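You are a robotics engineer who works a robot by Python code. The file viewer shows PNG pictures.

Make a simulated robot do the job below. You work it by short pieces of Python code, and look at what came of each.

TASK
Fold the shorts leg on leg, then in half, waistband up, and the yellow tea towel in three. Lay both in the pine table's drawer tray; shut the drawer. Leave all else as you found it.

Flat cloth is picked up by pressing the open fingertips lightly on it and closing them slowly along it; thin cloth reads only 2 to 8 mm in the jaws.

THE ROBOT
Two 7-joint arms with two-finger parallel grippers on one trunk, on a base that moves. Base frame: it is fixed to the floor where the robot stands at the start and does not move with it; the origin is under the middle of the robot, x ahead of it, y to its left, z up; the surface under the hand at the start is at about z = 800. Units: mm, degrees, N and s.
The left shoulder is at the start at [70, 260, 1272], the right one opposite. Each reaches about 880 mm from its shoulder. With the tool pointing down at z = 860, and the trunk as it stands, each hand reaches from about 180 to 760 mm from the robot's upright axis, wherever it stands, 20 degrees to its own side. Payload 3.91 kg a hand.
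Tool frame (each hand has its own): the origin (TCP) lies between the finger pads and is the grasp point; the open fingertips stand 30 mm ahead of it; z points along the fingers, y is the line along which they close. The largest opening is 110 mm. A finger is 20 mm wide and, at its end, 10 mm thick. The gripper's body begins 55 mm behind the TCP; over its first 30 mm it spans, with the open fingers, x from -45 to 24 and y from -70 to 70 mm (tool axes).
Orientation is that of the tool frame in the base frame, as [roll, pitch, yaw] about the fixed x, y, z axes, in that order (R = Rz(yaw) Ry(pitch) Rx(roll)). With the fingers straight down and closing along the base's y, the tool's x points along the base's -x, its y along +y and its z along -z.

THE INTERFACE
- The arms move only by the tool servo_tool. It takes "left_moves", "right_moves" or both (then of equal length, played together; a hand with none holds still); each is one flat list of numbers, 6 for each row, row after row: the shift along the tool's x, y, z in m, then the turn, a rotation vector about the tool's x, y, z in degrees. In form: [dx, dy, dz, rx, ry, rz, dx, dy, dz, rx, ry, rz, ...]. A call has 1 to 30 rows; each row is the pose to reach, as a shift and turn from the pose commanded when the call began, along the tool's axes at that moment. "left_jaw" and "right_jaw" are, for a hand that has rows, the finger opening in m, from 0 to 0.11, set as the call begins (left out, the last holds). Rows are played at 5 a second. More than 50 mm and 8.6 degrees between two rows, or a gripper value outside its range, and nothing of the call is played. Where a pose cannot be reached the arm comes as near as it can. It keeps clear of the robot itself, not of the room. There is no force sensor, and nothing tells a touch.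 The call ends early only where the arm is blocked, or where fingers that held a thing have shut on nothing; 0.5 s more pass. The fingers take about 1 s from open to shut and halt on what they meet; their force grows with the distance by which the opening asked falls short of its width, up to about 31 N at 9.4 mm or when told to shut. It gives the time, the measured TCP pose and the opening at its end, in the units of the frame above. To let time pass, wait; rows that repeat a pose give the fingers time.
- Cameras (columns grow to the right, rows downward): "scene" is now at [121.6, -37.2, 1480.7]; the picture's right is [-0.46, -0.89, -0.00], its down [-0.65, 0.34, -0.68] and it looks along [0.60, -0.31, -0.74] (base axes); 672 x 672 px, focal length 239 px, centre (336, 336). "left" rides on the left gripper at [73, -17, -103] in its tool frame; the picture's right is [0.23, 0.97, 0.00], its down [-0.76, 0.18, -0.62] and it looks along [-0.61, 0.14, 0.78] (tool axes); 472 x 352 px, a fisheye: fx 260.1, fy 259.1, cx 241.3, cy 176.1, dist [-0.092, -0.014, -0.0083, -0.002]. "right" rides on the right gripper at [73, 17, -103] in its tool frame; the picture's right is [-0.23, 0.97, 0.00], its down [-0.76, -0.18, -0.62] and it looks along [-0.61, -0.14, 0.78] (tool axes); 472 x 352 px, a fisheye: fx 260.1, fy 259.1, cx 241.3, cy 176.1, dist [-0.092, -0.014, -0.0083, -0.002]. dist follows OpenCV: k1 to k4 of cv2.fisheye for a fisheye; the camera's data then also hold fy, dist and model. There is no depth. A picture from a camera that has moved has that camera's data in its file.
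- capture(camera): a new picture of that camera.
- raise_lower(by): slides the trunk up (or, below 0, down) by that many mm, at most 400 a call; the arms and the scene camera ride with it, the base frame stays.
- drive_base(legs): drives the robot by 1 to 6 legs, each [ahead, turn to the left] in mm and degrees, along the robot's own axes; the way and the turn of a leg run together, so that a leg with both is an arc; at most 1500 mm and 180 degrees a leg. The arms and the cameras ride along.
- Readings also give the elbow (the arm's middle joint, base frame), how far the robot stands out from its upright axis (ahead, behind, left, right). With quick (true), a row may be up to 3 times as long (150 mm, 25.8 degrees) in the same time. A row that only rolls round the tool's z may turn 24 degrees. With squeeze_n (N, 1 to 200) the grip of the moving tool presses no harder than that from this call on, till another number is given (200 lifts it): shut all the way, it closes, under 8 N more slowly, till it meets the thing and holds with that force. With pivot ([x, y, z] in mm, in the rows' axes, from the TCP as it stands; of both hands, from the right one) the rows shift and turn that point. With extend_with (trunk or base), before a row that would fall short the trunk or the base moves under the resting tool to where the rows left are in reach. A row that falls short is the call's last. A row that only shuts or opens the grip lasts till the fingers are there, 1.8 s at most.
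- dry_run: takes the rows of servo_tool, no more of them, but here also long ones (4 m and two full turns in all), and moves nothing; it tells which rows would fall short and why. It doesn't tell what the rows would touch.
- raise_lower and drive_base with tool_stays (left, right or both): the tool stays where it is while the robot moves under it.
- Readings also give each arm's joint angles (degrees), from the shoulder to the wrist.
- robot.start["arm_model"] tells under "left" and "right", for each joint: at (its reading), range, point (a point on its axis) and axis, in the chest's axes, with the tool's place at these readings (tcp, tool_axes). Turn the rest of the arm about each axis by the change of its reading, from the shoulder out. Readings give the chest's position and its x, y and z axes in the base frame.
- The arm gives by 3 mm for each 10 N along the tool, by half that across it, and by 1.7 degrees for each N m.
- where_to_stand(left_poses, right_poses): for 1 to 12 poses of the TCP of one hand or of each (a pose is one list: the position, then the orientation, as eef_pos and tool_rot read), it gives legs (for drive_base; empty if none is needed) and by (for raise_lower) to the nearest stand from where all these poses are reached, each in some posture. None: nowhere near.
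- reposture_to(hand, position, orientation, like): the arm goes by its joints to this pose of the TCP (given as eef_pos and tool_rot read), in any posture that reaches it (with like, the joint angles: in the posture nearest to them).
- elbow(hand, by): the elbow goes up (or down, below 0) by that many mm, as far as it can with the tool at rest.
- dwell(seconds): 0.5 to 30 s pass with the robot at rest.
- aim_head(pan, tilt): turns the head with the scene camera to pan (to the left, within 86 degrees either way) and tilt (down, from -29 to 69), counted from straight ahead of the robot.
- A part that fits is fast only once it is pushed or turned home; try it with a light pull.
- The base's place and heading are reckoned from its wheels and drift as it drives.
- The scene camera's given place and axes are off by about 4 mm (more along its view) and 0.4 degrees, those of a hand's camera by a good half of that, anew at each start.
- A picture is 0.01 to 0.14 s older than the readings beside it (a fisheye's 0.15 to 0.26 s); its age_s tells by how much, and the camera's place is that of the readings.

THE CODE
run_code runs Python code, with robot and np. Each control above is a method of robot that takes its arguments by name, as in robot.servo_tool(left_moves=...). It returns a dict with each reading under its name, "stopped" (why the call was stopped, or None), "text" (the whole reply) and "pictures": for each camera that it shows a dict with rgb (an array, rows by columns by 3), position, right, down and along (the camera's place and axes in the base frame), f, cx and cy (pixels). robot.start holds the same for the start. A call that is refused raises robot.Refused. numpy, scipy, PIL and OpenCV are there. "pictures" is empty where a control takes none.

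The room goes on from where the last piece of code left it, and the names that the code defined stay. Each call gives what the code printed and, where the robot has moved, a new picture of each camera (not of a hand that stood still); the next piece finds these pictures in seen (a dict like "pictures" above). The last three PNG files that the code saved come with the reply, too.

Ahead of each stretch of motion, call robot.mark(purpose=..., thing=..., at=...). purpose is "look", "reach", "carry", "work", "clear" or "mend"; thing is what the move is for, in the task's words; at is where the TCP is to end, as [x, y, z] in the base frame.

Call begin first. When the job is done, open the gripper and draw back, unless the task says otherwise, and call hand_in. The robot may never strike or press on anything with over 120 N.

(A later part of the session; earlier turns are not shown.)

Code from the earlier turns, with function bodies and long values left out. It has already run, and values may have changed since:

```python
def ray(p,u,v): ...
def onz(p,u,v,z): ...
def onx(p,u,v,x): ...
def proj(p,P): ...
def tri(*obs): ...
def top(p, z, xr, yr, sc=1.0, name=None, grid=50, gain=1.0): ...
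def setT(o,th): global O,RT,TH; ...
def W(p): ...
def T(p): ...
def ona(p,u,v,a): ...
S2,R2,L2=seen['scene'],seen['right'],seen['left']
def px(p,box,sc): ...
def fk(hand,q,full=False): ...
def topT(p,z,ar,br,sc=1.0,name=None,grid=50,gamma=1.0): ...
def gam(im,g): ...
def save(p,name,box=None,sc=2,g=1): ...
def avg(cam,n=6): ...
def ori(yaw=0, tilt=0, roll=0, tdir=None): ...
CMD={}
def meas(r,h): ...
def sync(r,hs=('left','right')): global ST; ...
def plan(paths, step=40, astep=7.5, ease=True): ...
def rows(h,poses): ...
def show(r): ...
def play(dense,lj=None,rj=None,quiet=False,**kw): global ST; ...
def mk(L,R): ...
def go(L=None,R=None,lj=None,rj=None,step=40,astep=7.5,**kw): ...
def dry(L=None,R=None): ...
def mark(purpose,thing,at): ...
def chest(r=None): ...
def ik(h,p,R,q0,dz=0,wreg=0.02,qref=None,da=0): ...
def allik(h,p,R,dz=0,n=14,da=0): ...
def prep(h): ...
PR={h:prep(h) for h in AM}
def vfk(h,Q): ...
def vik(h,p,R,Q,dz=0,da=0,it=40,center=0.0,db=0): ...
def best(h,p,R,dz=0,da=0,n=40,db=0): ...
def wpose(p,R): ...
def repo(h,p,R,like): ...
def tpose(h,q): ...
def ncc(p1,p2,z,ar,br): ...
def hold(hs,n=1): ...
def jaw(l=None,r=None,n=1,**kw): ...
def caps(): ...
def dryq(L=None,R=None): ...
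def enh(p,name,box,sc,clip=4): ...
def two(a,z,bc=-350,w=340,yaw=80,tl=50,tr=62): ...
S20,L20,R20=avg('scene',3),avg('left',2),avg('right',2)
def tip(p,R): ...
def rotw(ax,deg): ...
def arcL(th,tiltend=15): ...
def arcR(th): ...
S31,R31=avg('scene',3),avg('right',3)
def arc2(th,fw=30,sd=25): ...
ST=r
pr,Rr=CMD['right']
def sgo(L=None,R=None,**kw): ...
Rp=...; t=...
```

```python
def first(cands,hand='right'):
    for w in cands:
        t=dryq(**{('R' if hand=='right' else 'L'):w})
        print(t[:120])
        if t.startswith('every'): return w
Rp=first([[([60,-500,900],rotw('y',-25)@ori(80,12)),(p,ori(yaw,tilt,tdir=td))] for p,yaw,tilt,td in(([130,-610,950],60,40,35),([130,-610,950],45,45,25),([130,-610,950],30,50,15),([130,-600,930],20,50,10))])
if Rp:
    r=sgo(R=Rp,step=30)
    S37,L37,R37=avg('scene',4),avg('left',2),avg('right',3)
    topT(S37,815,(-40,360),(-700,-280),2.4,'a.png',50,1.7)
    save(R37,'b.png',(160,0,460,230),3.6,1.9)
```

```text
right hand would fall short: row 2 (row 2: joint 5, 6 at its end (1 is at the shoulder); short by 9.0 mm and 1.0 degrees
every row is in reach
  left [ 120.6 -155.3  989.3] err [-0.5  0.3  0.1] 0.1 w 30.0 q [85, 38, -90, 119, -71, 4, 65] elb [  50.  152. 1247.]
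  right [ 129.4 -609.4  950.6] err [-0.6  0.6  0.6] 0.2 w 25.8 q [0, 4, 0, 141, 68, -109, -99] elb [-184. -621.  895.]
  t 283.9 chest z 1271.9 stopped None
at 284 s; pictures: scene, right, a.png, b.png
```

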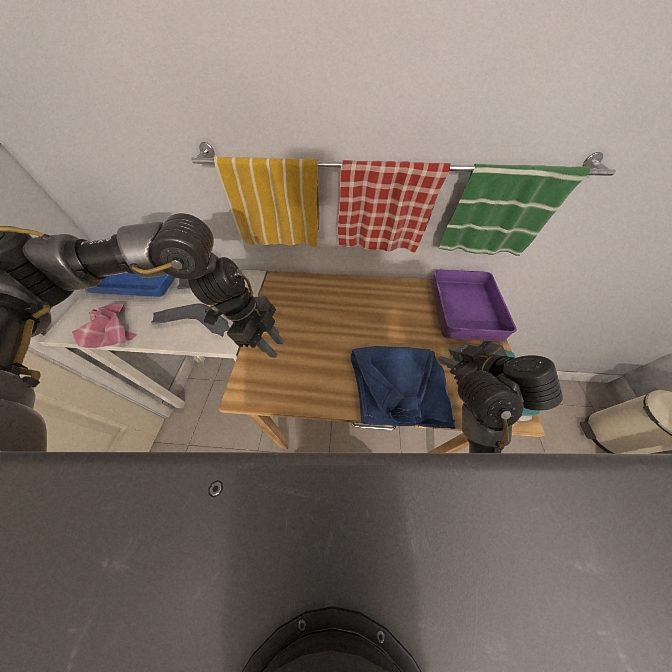

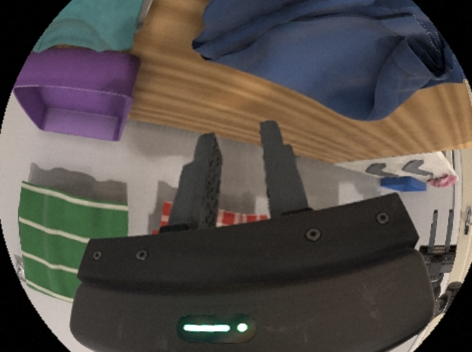

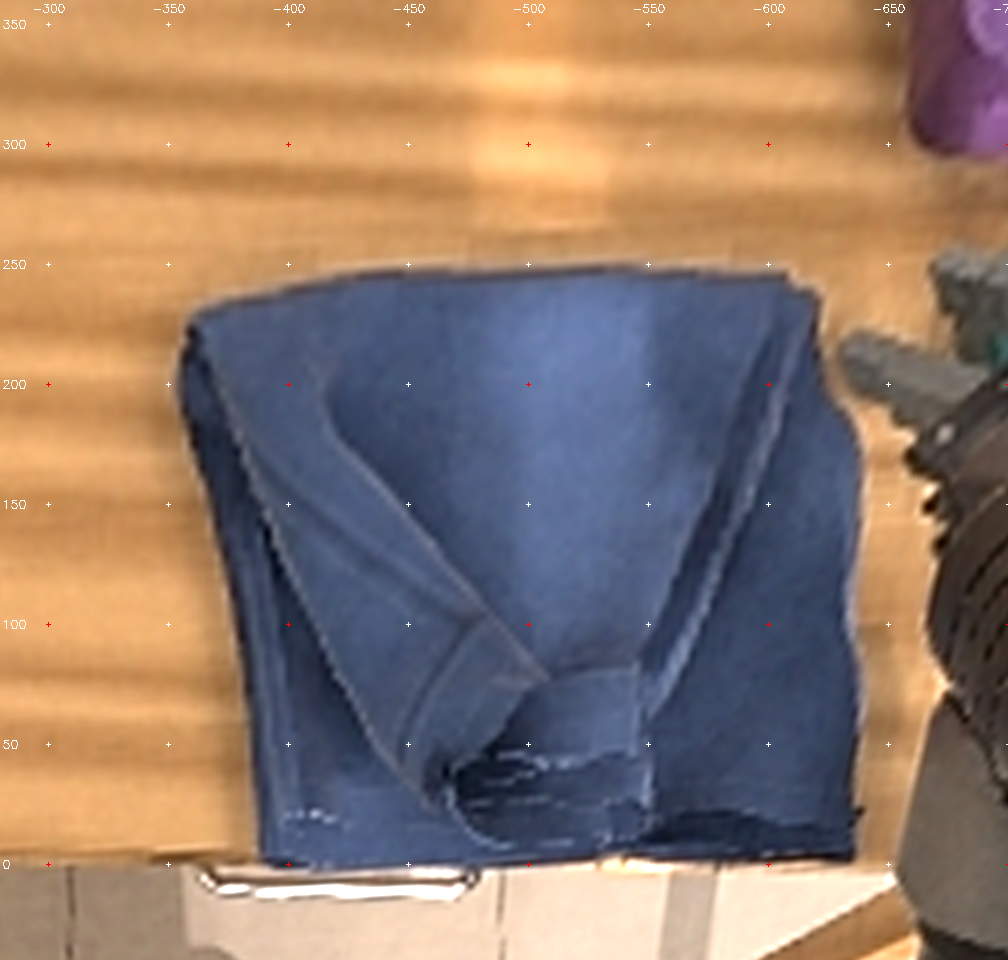

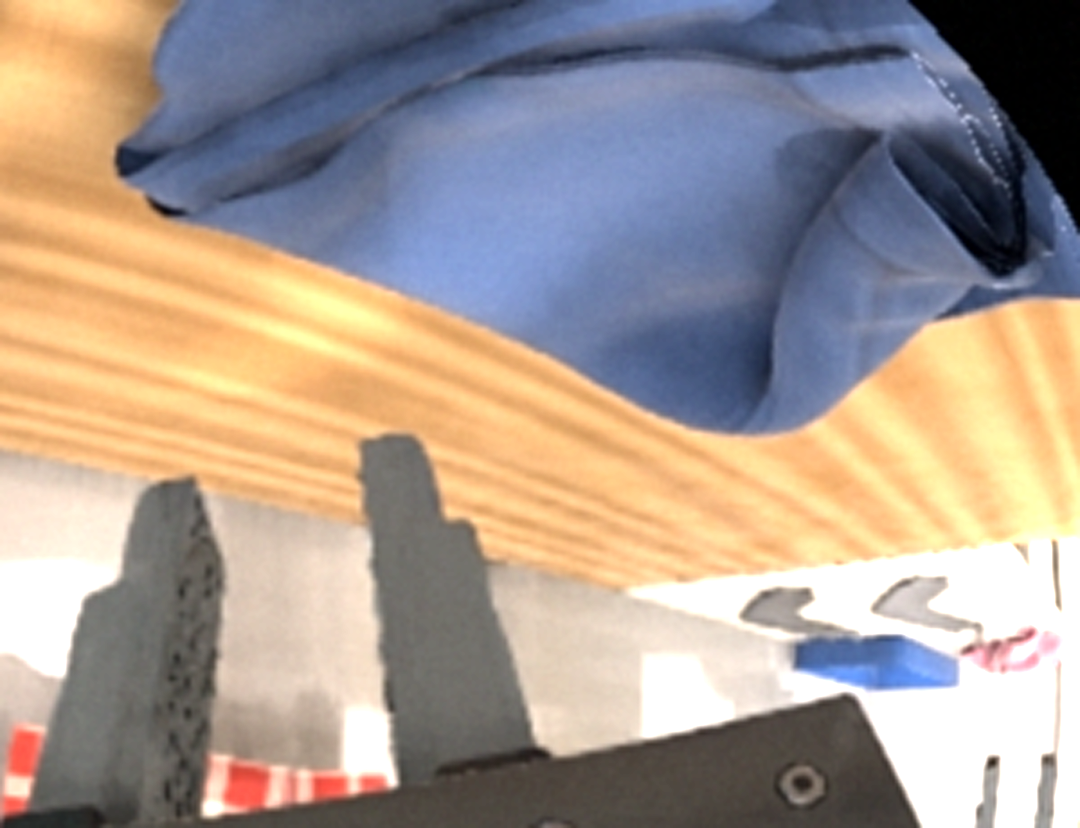

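```python
def tv(p,z,a,b): return (p,*proj(p,W([a,b,z])))
r37=px(R37,(160,0),3.6)
for n,o in [('flap tip',(tv(S37,815,77,-508),r37(885,135))),('T',(tv(S37,815,104,-480),r37(860,255))),('T2',(tv(S37,815,105,-483),r37(830,215))),('corner',(tv(S37,815,45,-548),r37(915,50))),('band/seam',(tv(S37,815,84,-545),r37(790,70))),('valley',(tv(S37,815,38,-466),r37(1000,275)))]:
    X,e=tri(*o);print(n,T(X).round(),e)
Lp=[([120,-400,930],rotw('x',-22)@ori(-142,0))]
print(dryq(L=Lp))
mark("mend","shorts' waistband corner",[75,-490,850])
r=sgo(L=Lp,lj=54,step=32)
L38=avg('left',4)
save(L38,'a.png',(120,20,380,220),4.5,2.0)
```

```text
flap tip [  68. -503.  832.] [2.1, 2.1]
T [  94. -474.  842.] [2.1, 2.1]
T2 [  99. -480.  832.] [1.5, 1.5]
corner [  36. -539.  841.] [0.0, 0.0]
band/seam [  75. -538.  836.] [0.9, 0.9]
valley [  41. -460.  846.] [13.0, 13.0]
every row is in reach
  left [ 119.6 -400.2  929.9] err [-0.4 -0.2 -0.1] 0.2 w 54.3 q [79, 3, -95, 99, -63, -12, 36] elb [ 121.  -67. 1198.]
  right [ 129.1 -609.4  950.7] err [-0.9  0.6  0.7] 0.2 w 25.8 q [0, 4, 0, 141, 68, -109, -99] elb [-185. -621.  895.]
  t 286.0 chest z 1272.9 stopped None
at 286 s; pictures: scene, left, a.png
```

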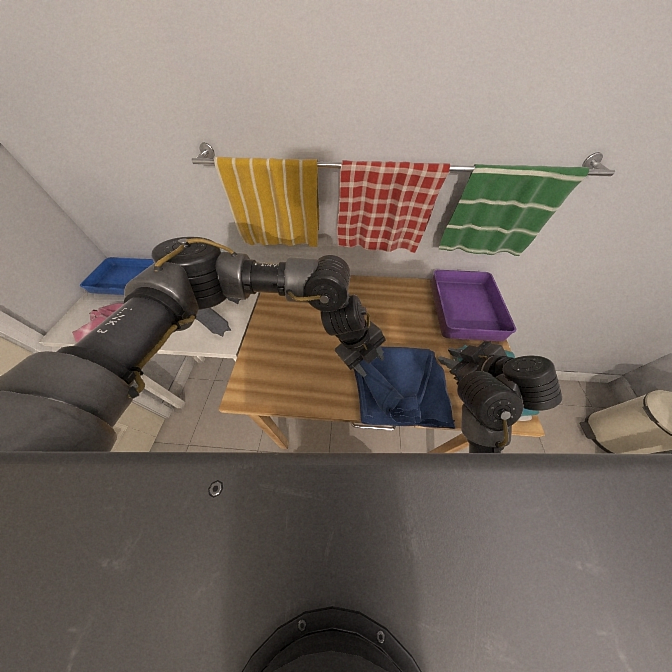

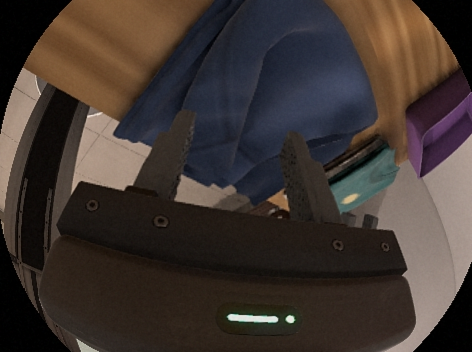

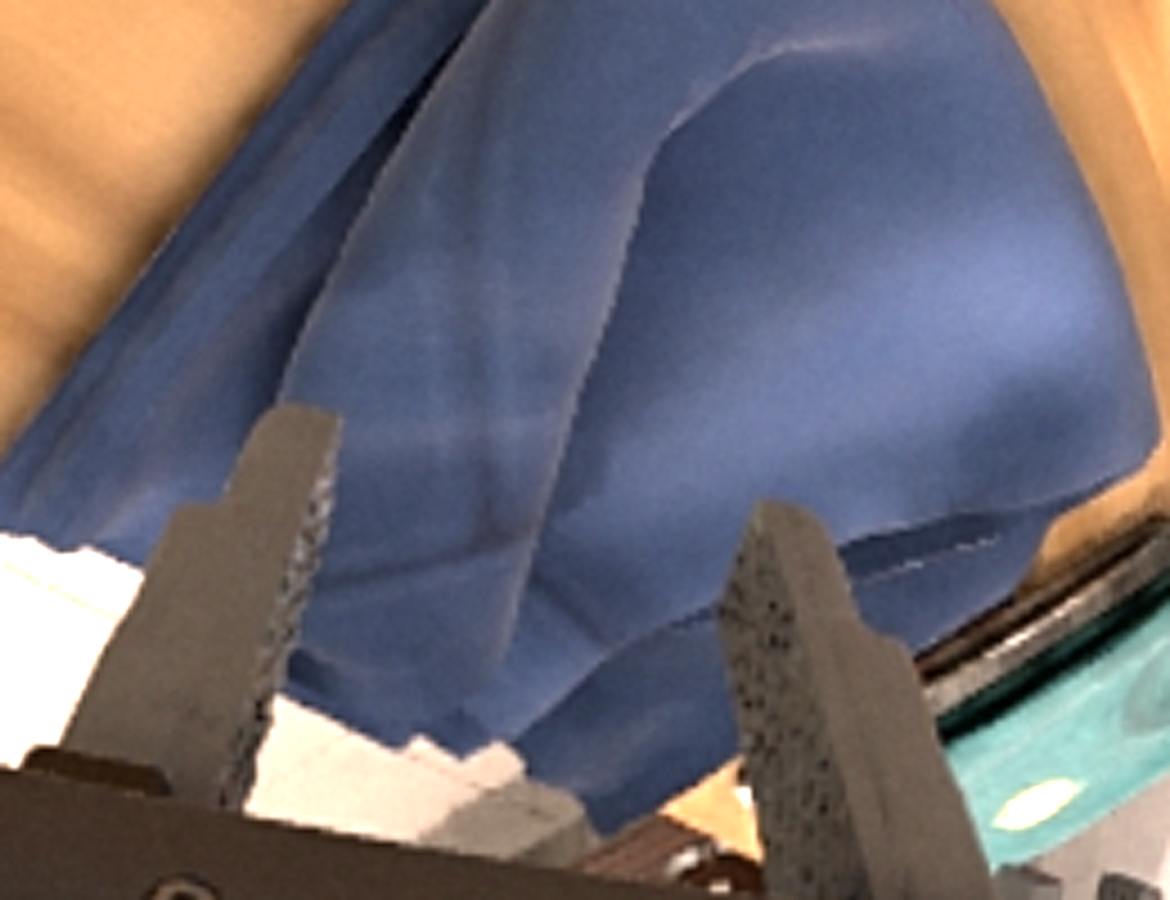

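```python
Rf=ori(38,35,tdir=120)
pre=tip([112,-525,885],Rf)
x=vik('right',pre[0],Rf,[[80,30,-110,100,-60,0,120]],center=0.3);print(x)
r=sgo(L=[([200,-150,1000],ori(-100,25))],step=42)
try: repo('right',pre[0],Rf,x[0][0])
except robot.Refused as e: print(e)
R39=avg('right',4)
save(R39,'a.png',(120,0,420,230),4,1.9)
```

```text
(array([[ 74.58151402,  50.32956978, -95.97118107, 108.04429688,
        -58.47134913,  15.70488438, 112.21472147]]), array([3.48531563e-13]), array([25.52865087]), array([[  54.3001994 , -851.15126037, 1199.47426453]]))
  left [ 199.6 -149.8 1000.5] err [-0.4  0.2  0.5] 0.2 w 54.3 q [86, 36, -88, 99, -70, 13, 51] elb [  59.  139. 1247.]
  right [ 129.1 -609.9  950.5] err [-0.9  0.1  0.5] 0.3 w 25.8 q [0, 4, 0, 142, 67, -109, -98] elb [-184. -622.  895.]
  t 288.1 chest z 1271.9 stopped None
  left [ 199.4 -149.6 1000.3] err [-0.6  0.4  0.3] 0.2 w 54.3 q [86, 36, -88, 99, -70, 12, 51] elb [  59.  139. 1248.]
  right [ 120.3 -540.5  909.2] err [0. 0. 0.] 0.0 w 25.8 q [72, 51, -93, 108, -60, 15, 112] elb [  51. -852. 1192.]
  t 292.8 chest z 1272.2 stopped None
at 293 s; pictures: scene, right, left, a.png
```

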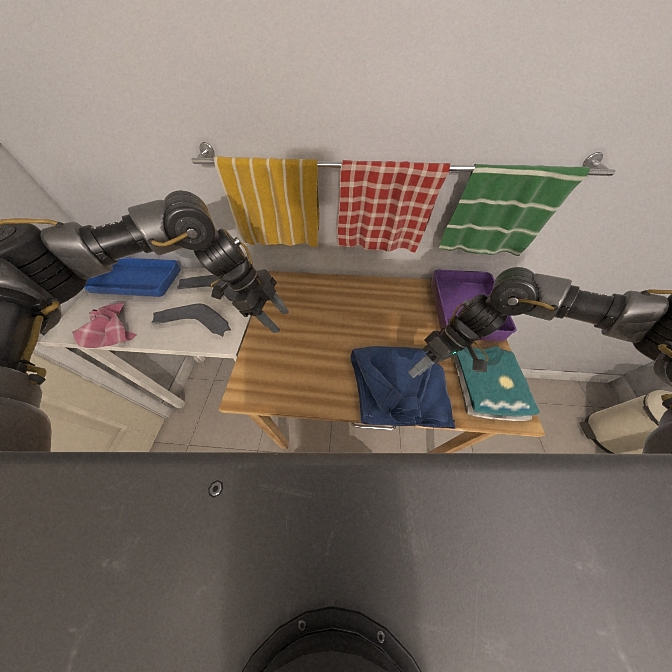

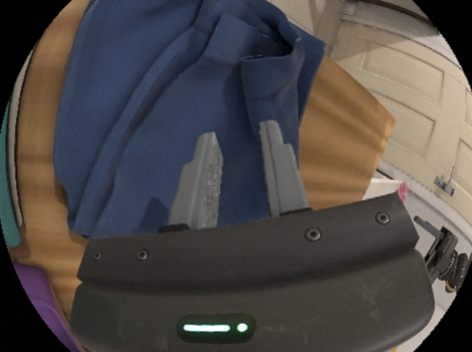

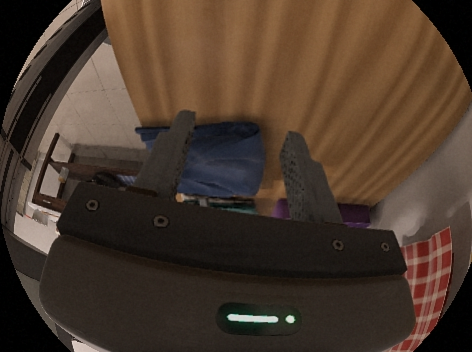

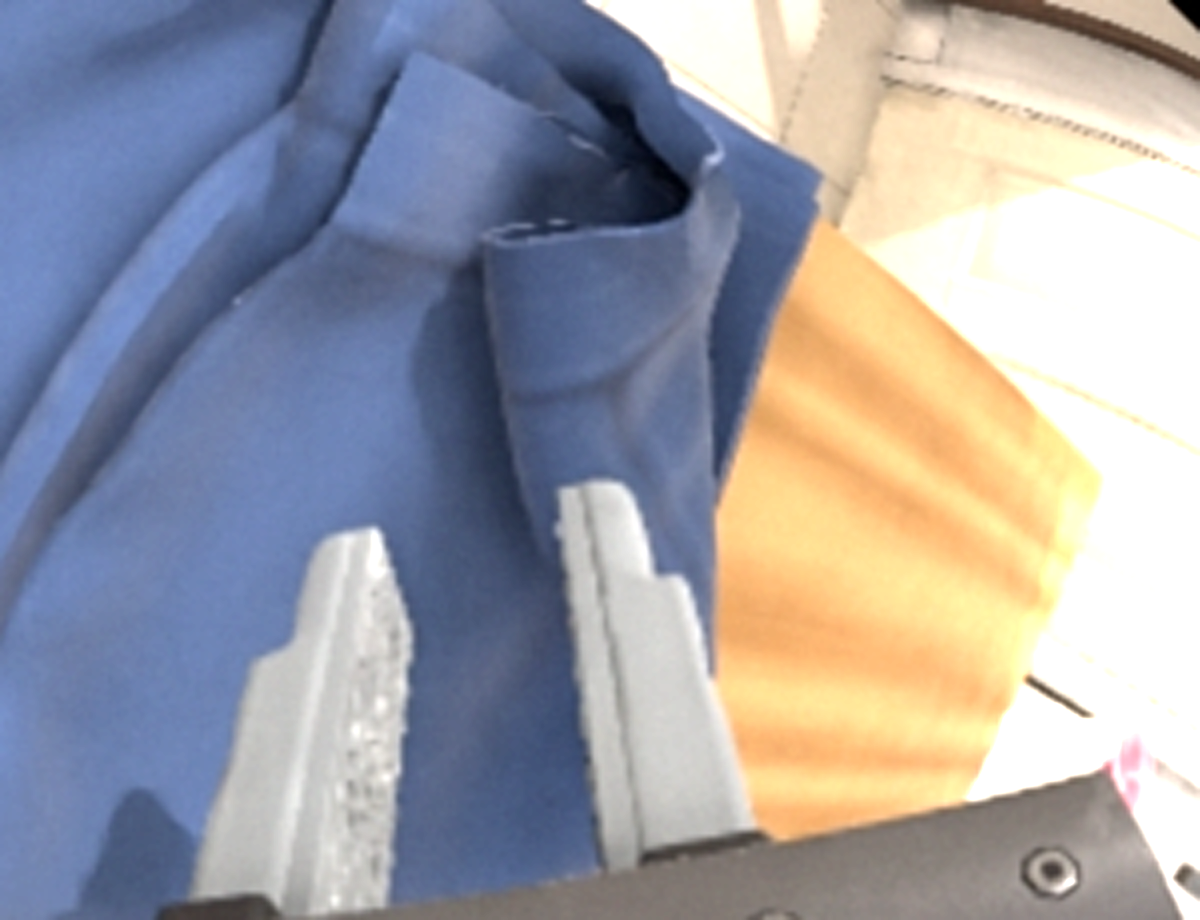

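```python
r39=px(R39,(120,0),4);l38=px(L38,(120,20),4.5)
for n,o in [('tip',(r39(485,240),r37(885,140))),('T',(r39(620,378),l38(490,540))),('seam edge',(r39(507,400),r37(825,200))),('corner',(r39(413,53),r37(915,50))),('band/seam',(r39(333,222),r37(790,70),l38(608,648)))]:
    X,e=tri(*o);print(n,T(X).round(),e)
```

```text
tip [  66. -508.  836.] [0.6, 0.6]
T [  83. -468.  843.] [0.9, 0.9]
seam edge [  96. -490.  835.] [0.6, 0.6]
corner [  37. -540.  841.] [1.2, 1.2]
band/seam [  72. -537.  833.] [1.8, 2.6, 2.7]
at 293 s; pictures: none, as the robot has not moved
```

```python
Rf=ori(33,38,tdir=121)
Rp=[tip([82,-500,852],Rf),tip([79,-495,836],Rf),tip([67,-475,835],Rf)]
mark("mend","shorts' waistband corner",Rp[-1][0])
r=sgo(R=Rp,rj=38,step=[18,10,9])
R40a=robot.capture(camera='right')['pictures']['right']
r=jaw(r=0)
R40=robot.capture(camera='right')['pictures']['right']
save(R40a,'a.png',(120,20,380,230),4,1.9)
save(R40,'b.png',(120,20,380,230),4,1.9)
```

```text
left [ 199.4 -149.5 1000.3] err [-0.6  0.5  0.3] 0.2 w 54.3 q [86, 36, -88, 99, -70, 12, 51] elb [  59.  139. 1248.]
  right [  76.4 -490.6  858.8] err [-0.1  0.3  0.2] 0.4 w 37.6 q [64, 46, -93, 110, -55, 8, 119] elb [  55. -828. 1143.]
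  t 294.9 chest z 1272.2 stopped None
  left [ 199.5 -149.4 1000.3] err [-0.5  0.6  0.3] 0.2 w 54.3 q [86, 36, -88, 99, -70, 12, 51] elb [  59.  139. 1248.]
  right [  76.5 -490.4  858.4] err [-0.   0.4 -0.2] 0.4 w 6.8 q [64, 46, -93, 110, -55, 8, 119] elb [  55. -828. 1143.]
  t 300.1 chest z 1272.2 stopped None
at 300 s; pictures: scene, right, a.png, b.png
```

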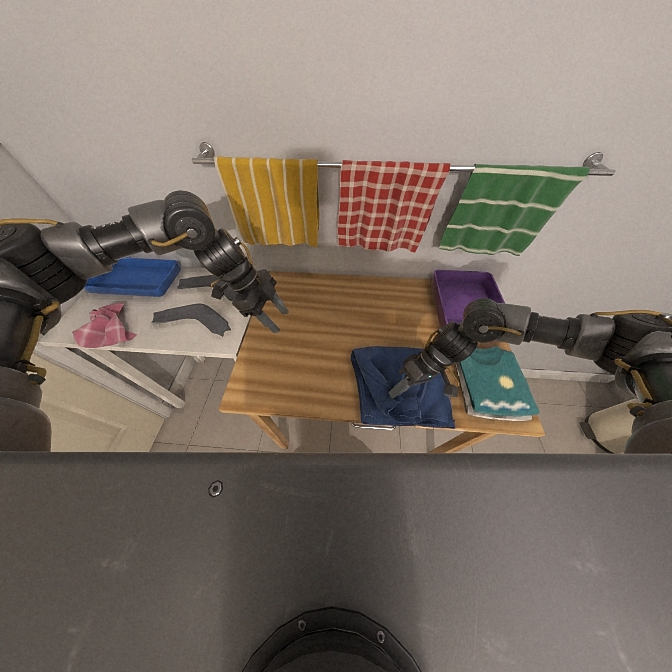

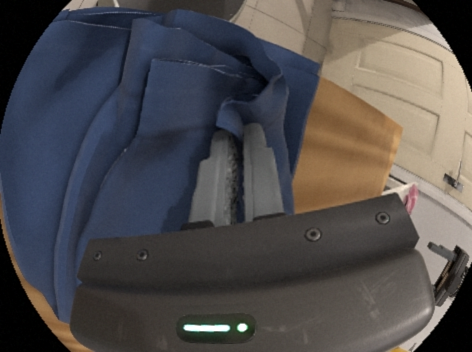

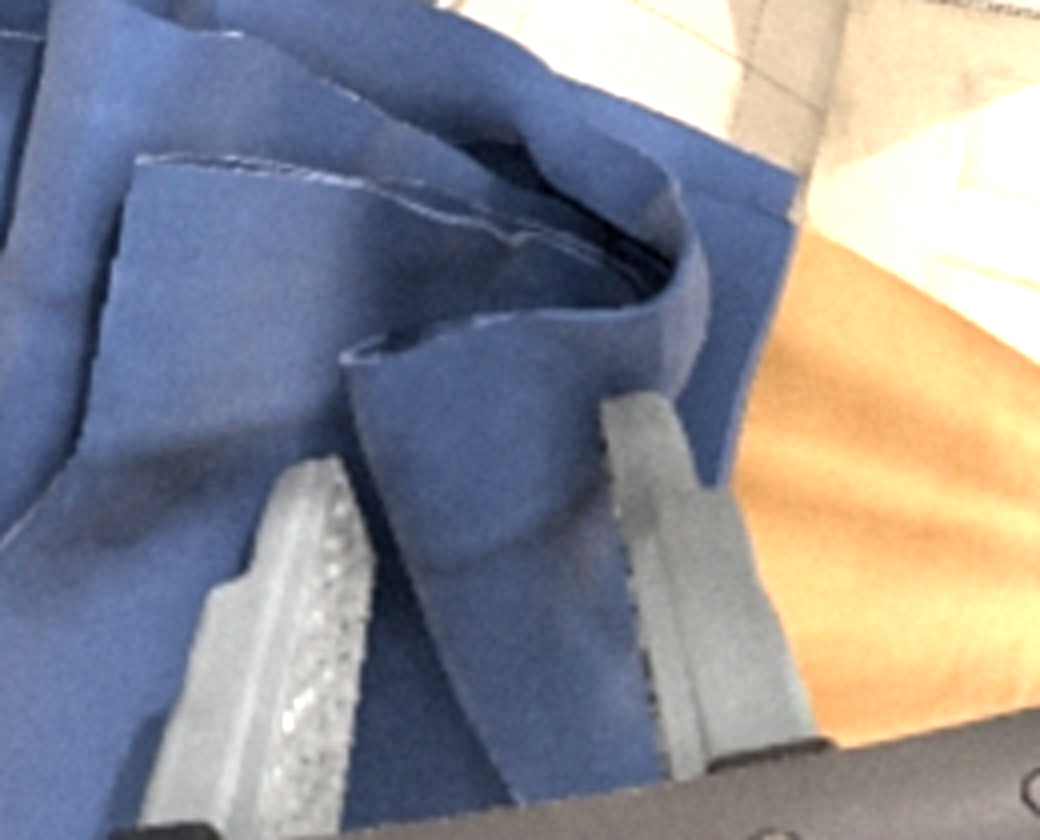

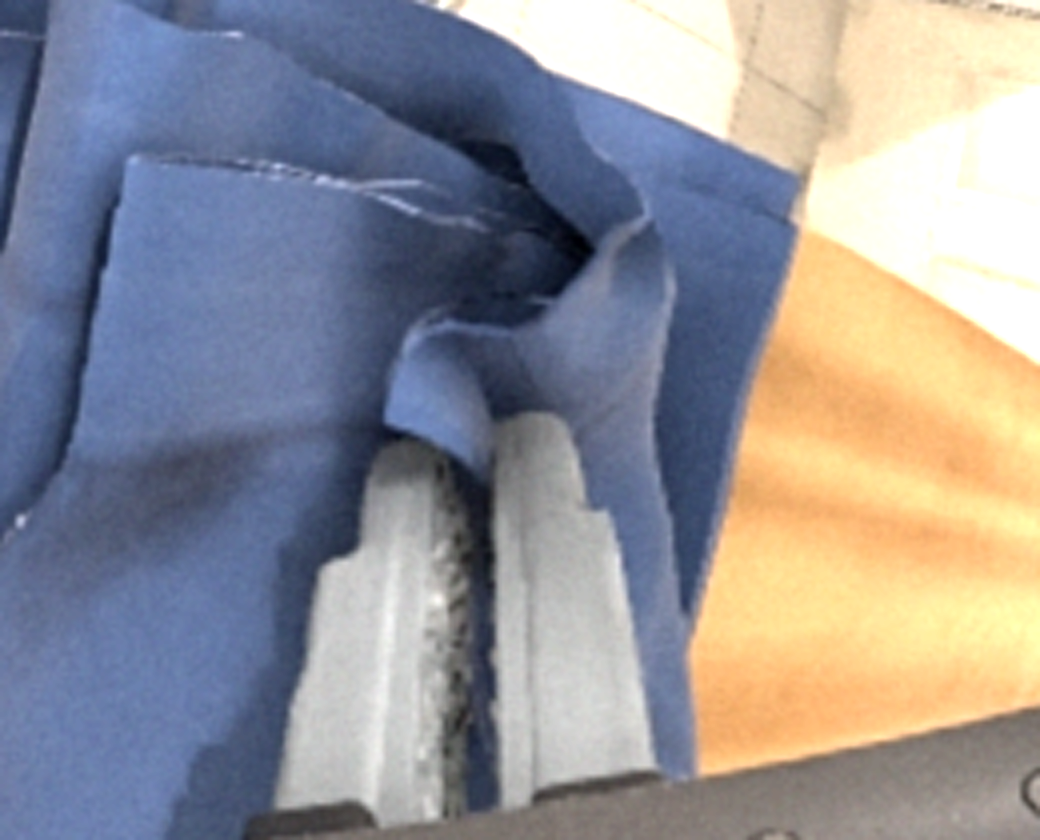

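```python
Rp=first([[tip([57,-458,872],ori(33,25,tdir=115)),tip([43,-422,876],ori(yaw,10,tdir=100)),tip([32,-388,838],ori(yaw,te,tdir=100))] for yaw,te in((25,-15),(25,-8),(33,-8),(25,0),(33,0),(40,0),(35,8))])
if Rp:
    r=sgo(R=Rp,step=14,astep=6)
    S41,L41,R41=caps()
    topT(S41,820,(-40,360),(-700,-280),2.2,'a.png',50,1.7)
    save(R41,'b.png',(20,0,420,230),3,1.9)
```

```text
right hand would fall short: row 3 (row 3: joint 5, 7 at its end (1 is at the shoulder); short by 62.0 mm and 26.0 degre
right hand would fall short: row 3 (row 3: joint 5, 7 at its end (1 is at the shoulder); short by 59.0 mm and 18.0 degre
right hand would fall short: row 3 (row 3: joint 5, 7 at its end (1 is at the shoulder); short by 36.0 mm and 11.0 degre
right hand would fall short: row 3 (row 3: joint 5, 7 at its end (1 is at the shoulder); short by 56.0 mm and 10.0 degre
right hand would fall short: row 3 (row 3: joint 5, 7 at its end (1 is at the shoulder); short by 9.0 mm and 2.0 degrees
every row is in reach
  left [ 199.6 -149.6 1000.3] err [-0.4  0.4  0.3] 0.2 w 54.3 q [85, 36, -88, 99, -70, 12, 51] elb [  59.  139. 1248.]
  right [  31.6 -388.1  867.5] err [-0.4 -0.1 -0.5] 0.2 w 4.9 q [83, 4, -115, 121, -72, -19, 169] elb [ 155. -570. 1210.]
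  t 303.0 chest z 1272.4 stopped None
at 303 s; pictures: scene, right, a.png, b.png
```

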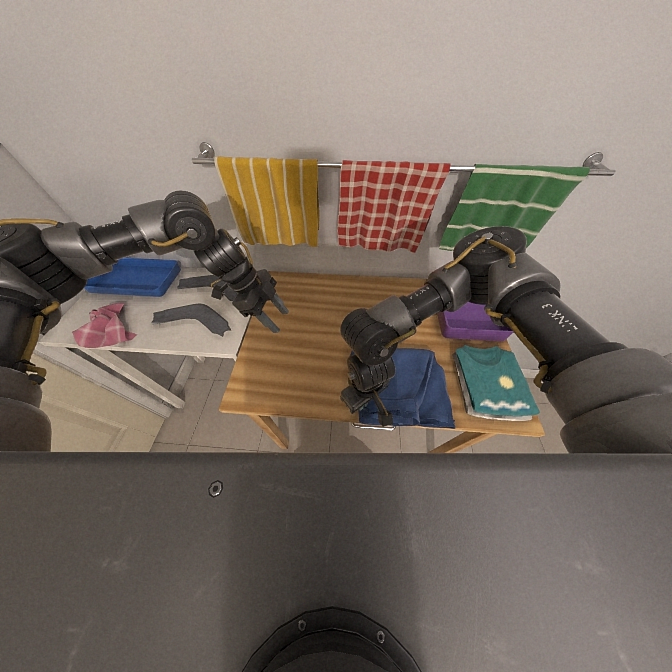

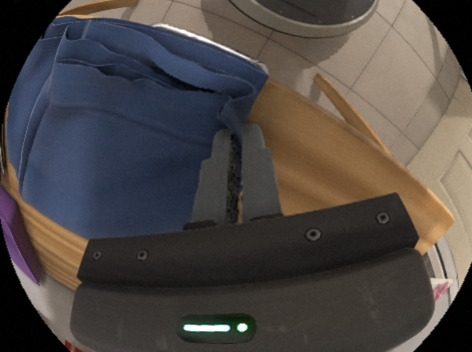

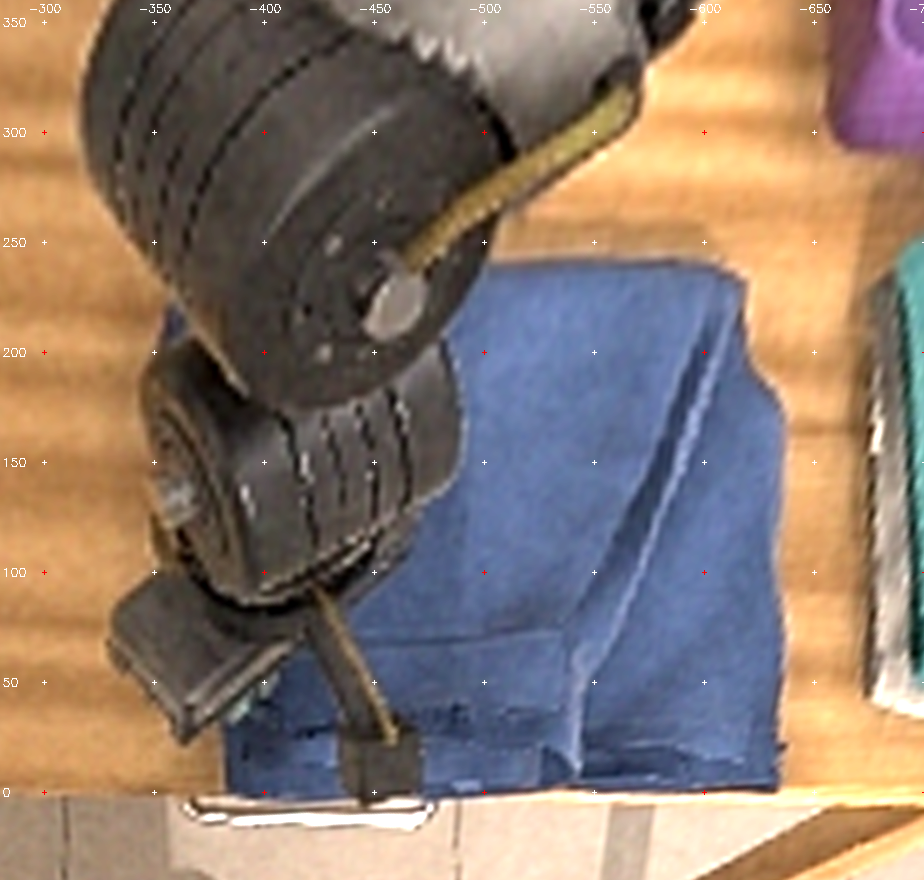

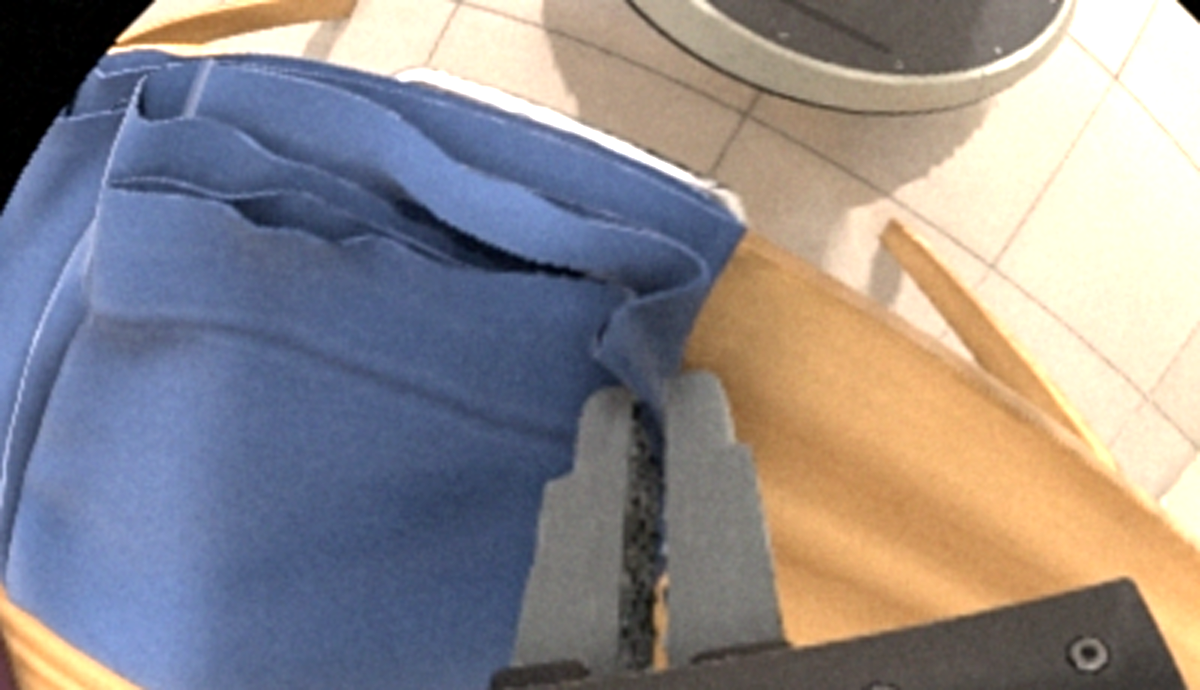

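```python
mark("clear","shorts",[170,-430,1000])
jaw(r=30,quiet=True)
Rp=first([[tip([28,-342,838],ori(50,4,tdir=100)),tip([45,-335,885],ori(58,10,tdir=90)),([200,-420,1010],ori(55,35))]])
r=sgo(R=Rp,step=[14,25,40])
S42=avg('scene',4)
topT(S42,820,(-40,360),(-700,-280),2.4,'a.png',50,1.7)
save(S42,'b.png',(200,140,340,270),7,1.3)
```

```text
every row is in reach
  left [ 199.4 -149.6 1000.3] err [-0.6  0.4  0.3] 0.2 w 54.3 q [85, 36, -88, 99, -70, 12, 51] elb [  59.  139. 1248.]
  right [ 200.5 -419.3 1010.3] err [0.5 0.7 0.3] 0.6 w 29.6 q [90, 37, -99, 123, -52, -24, 117] elb [ 117. -777. 1267.]
  t 306.5 chest z 1273.3 stopped None
at 307 s; pictures: scene, right, a.png, b.png
```

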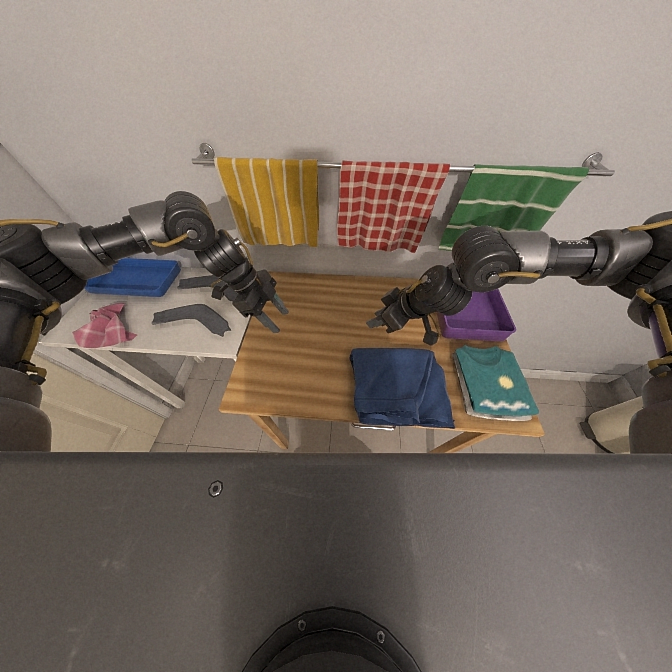

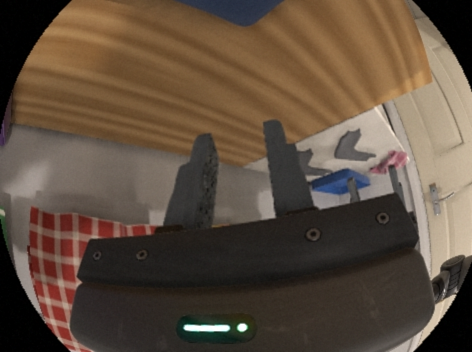

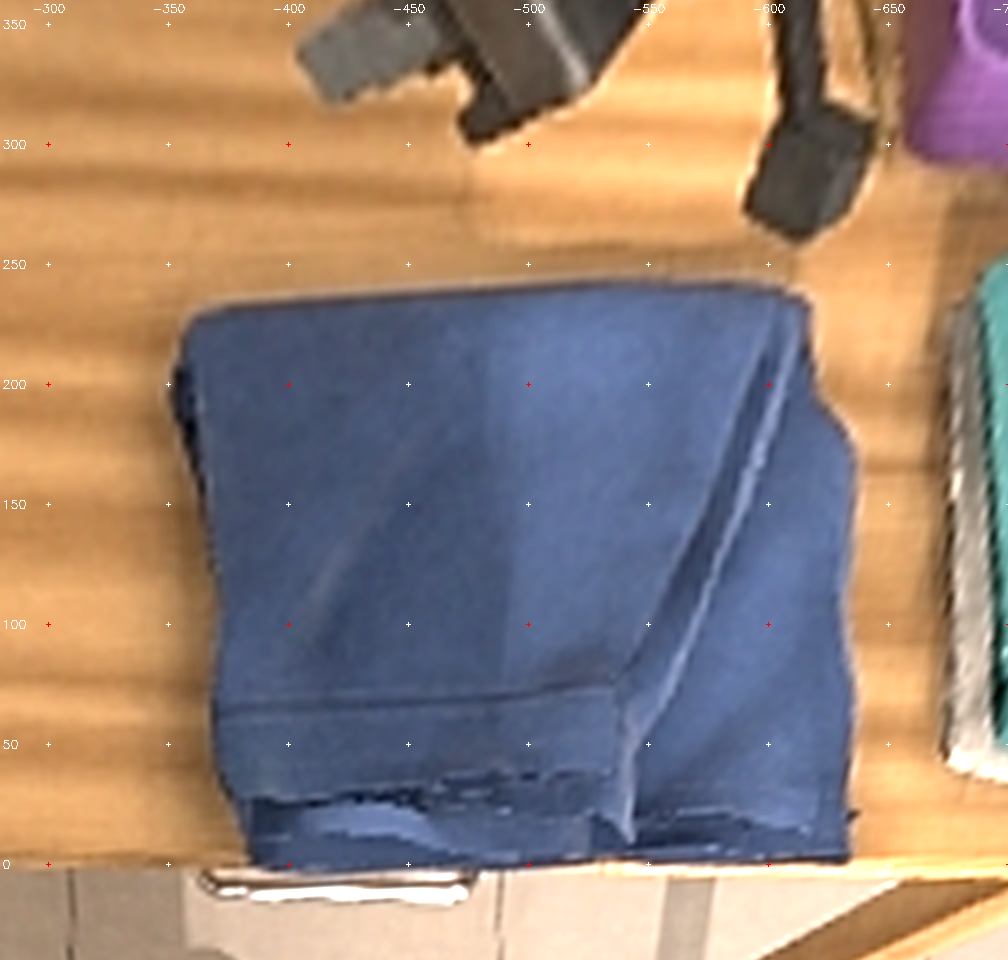

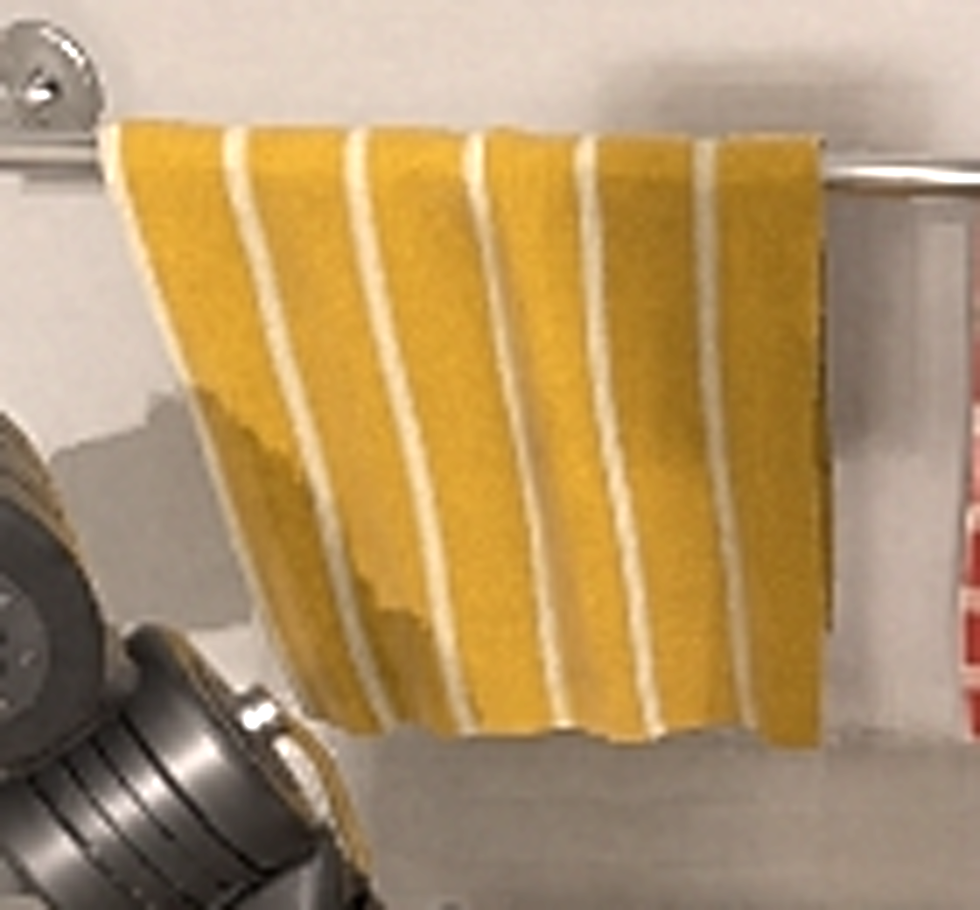

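```python
for q in [(281,492),(431,492)]: print(T(onz(S2,*q,0)).round())
save(S2,'a.png',(230,410,500,510),4,1.3)
s42=px(S42,(200,140),7)
save(S20,'b.png',(260,140,400,270),7,1.3)
save(S31,'c.png',(190,150,330,280),7,1.3)
```

```text
[ 34. -36.   0.]
[  47. -845.    0.]
at 307 s; pictures: a.png, b.png, c.png
```

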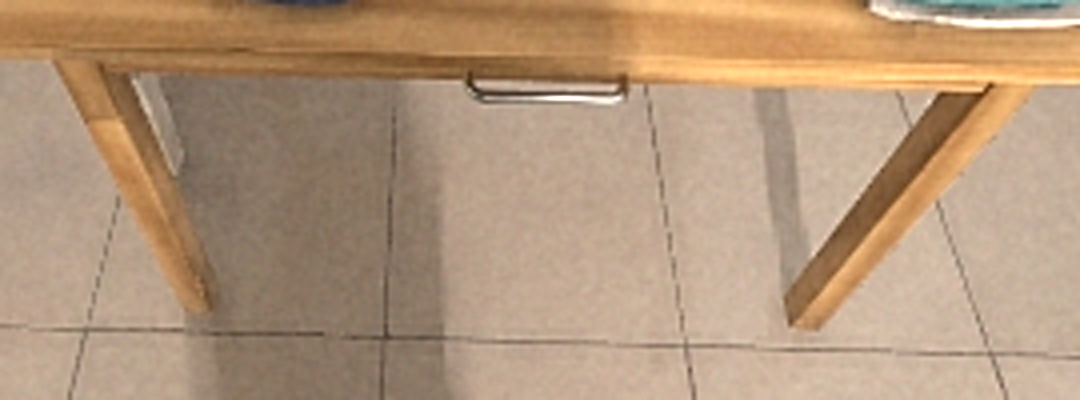

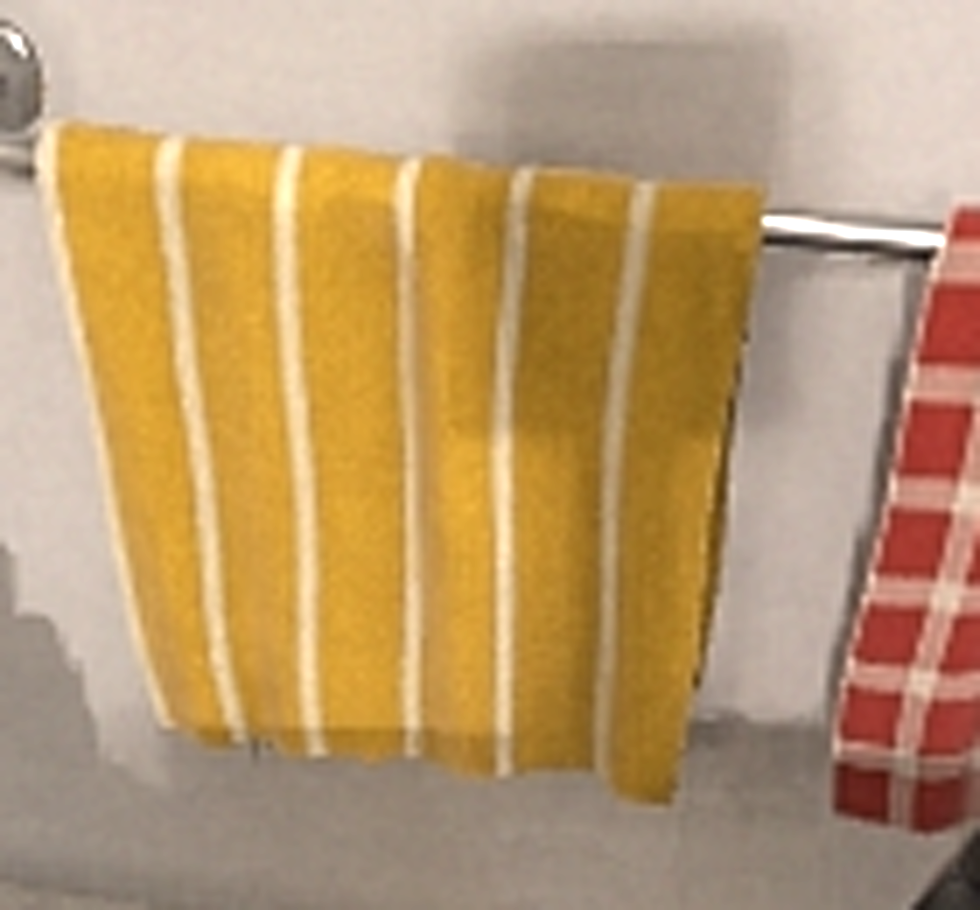

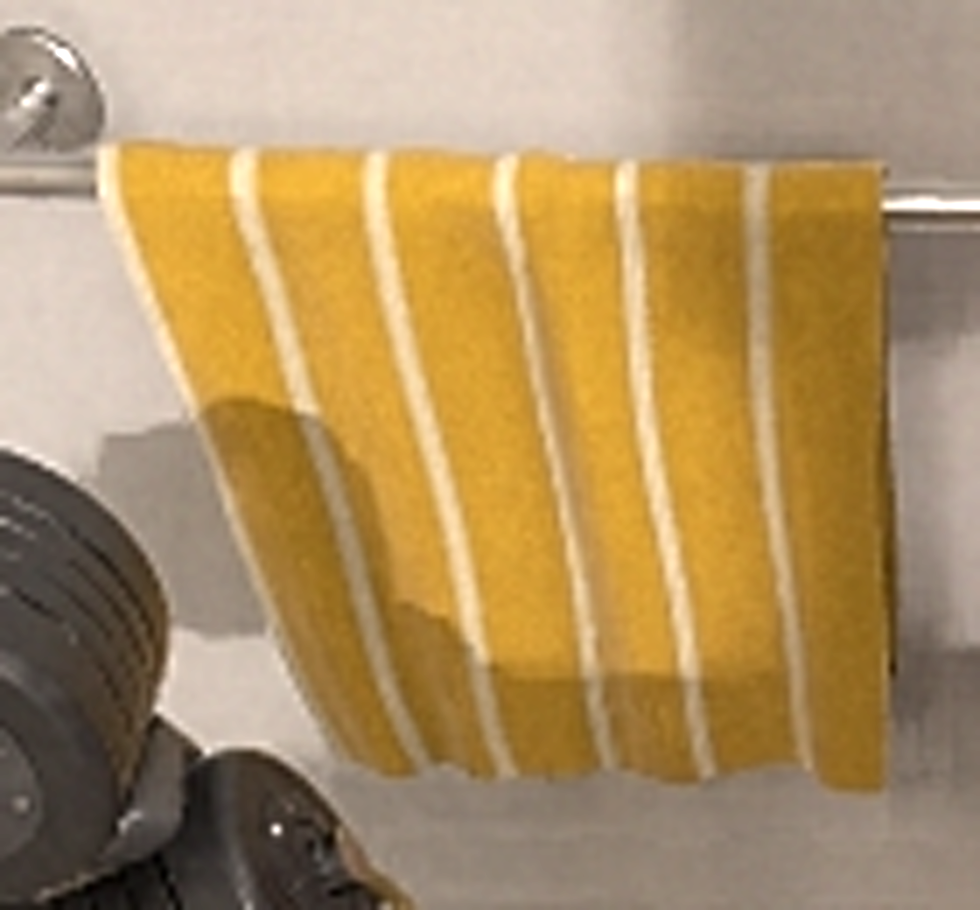

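```python
S,Lp,Rp=caps()
save(S,'s.png',None,1.5)
```

```text
at 307 s; pictures: s.png
```

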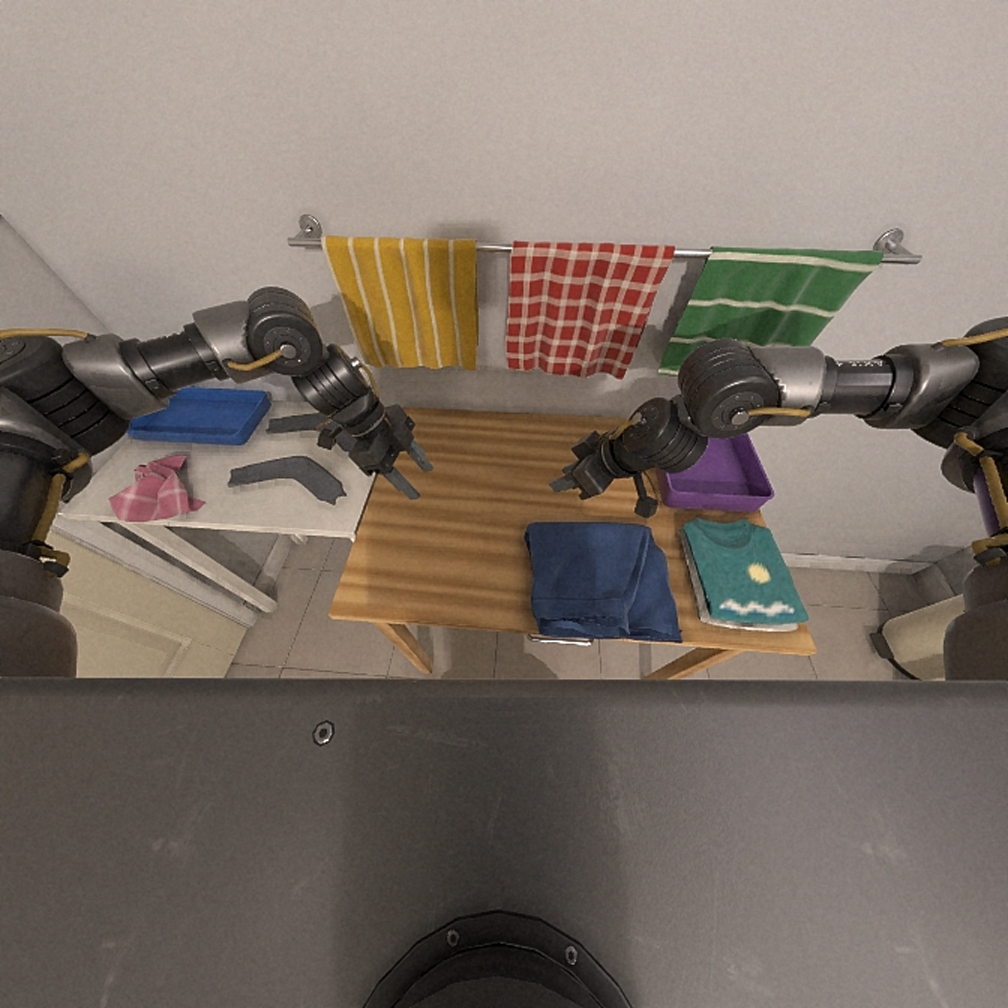

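```python
print({k:v for k,v in ST.items() if k not in('pictures','text')})
print(PR['left'][5],PR['right'][5])
S50=avg('scene',8)
save(S50,'a.png',(190,130,350,270),6,1)
save(S50,'b.png',(330,320,490,450),6,1.4)
```

```text
{'stopped': None, 'time_s': 306.5, 'left_eef_pos': [551.5, -254.1, 1000.3], 'left_tool_rot': [180.0, 25.2, 102.1], 'left_gripper_width': 54.3, 'left_joint angles': [85.3, 35.8, -88.0, 99.0, -70.4, 12.4, 51.0], 'left_elbow': [313.0, -39.0, 1248.0], 'right_eef_pos': [654.0, -503.5, 1010.3], 'right_tool_rot': [-179.7, 34.6, -102.3], 'right_gripper_width': 29.6, 'right_joint angles': [89.7, 36.6, -99.1, 123.3, -51.9, -23.6, 116.7], 'right_elbow': [711.0, -866.0, 1267.0], "right joints allow a turn about the tool's z of": [50.0, -290.0], 'trunk travel left (down, up)': [-782.0, 158.0], 'robot x, y, heading': [158.4, -621.3, 26.1], 'stands out': [590.0, 280.0, 520.0, 530.0], 'chest position': [157.6, -621.7, 1273.3], 'chest axes': [[0.9003, 0.4353, -0.0001], [-0.4353, 0.9003, 0.0001], [0.0002, -0.0001, 1.0]], 'head pan, tilt': [0.0, 55.0]}
[[ -66.  170.]
 [ -23.  147.]
 [-147.  147.]
 [   2.  144.]
 [ -84.   84.]
 [-115.  115.]
 [-172.  172.]] [[ -66.  170.]
 [ -23.  147.]
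 [-147.  147.]
 [   2.  144.]
 [ -84.   84.]
 [-115.  115.]
 [-172.  172.]]
at 307 s; pictures: a.png, b.png
```

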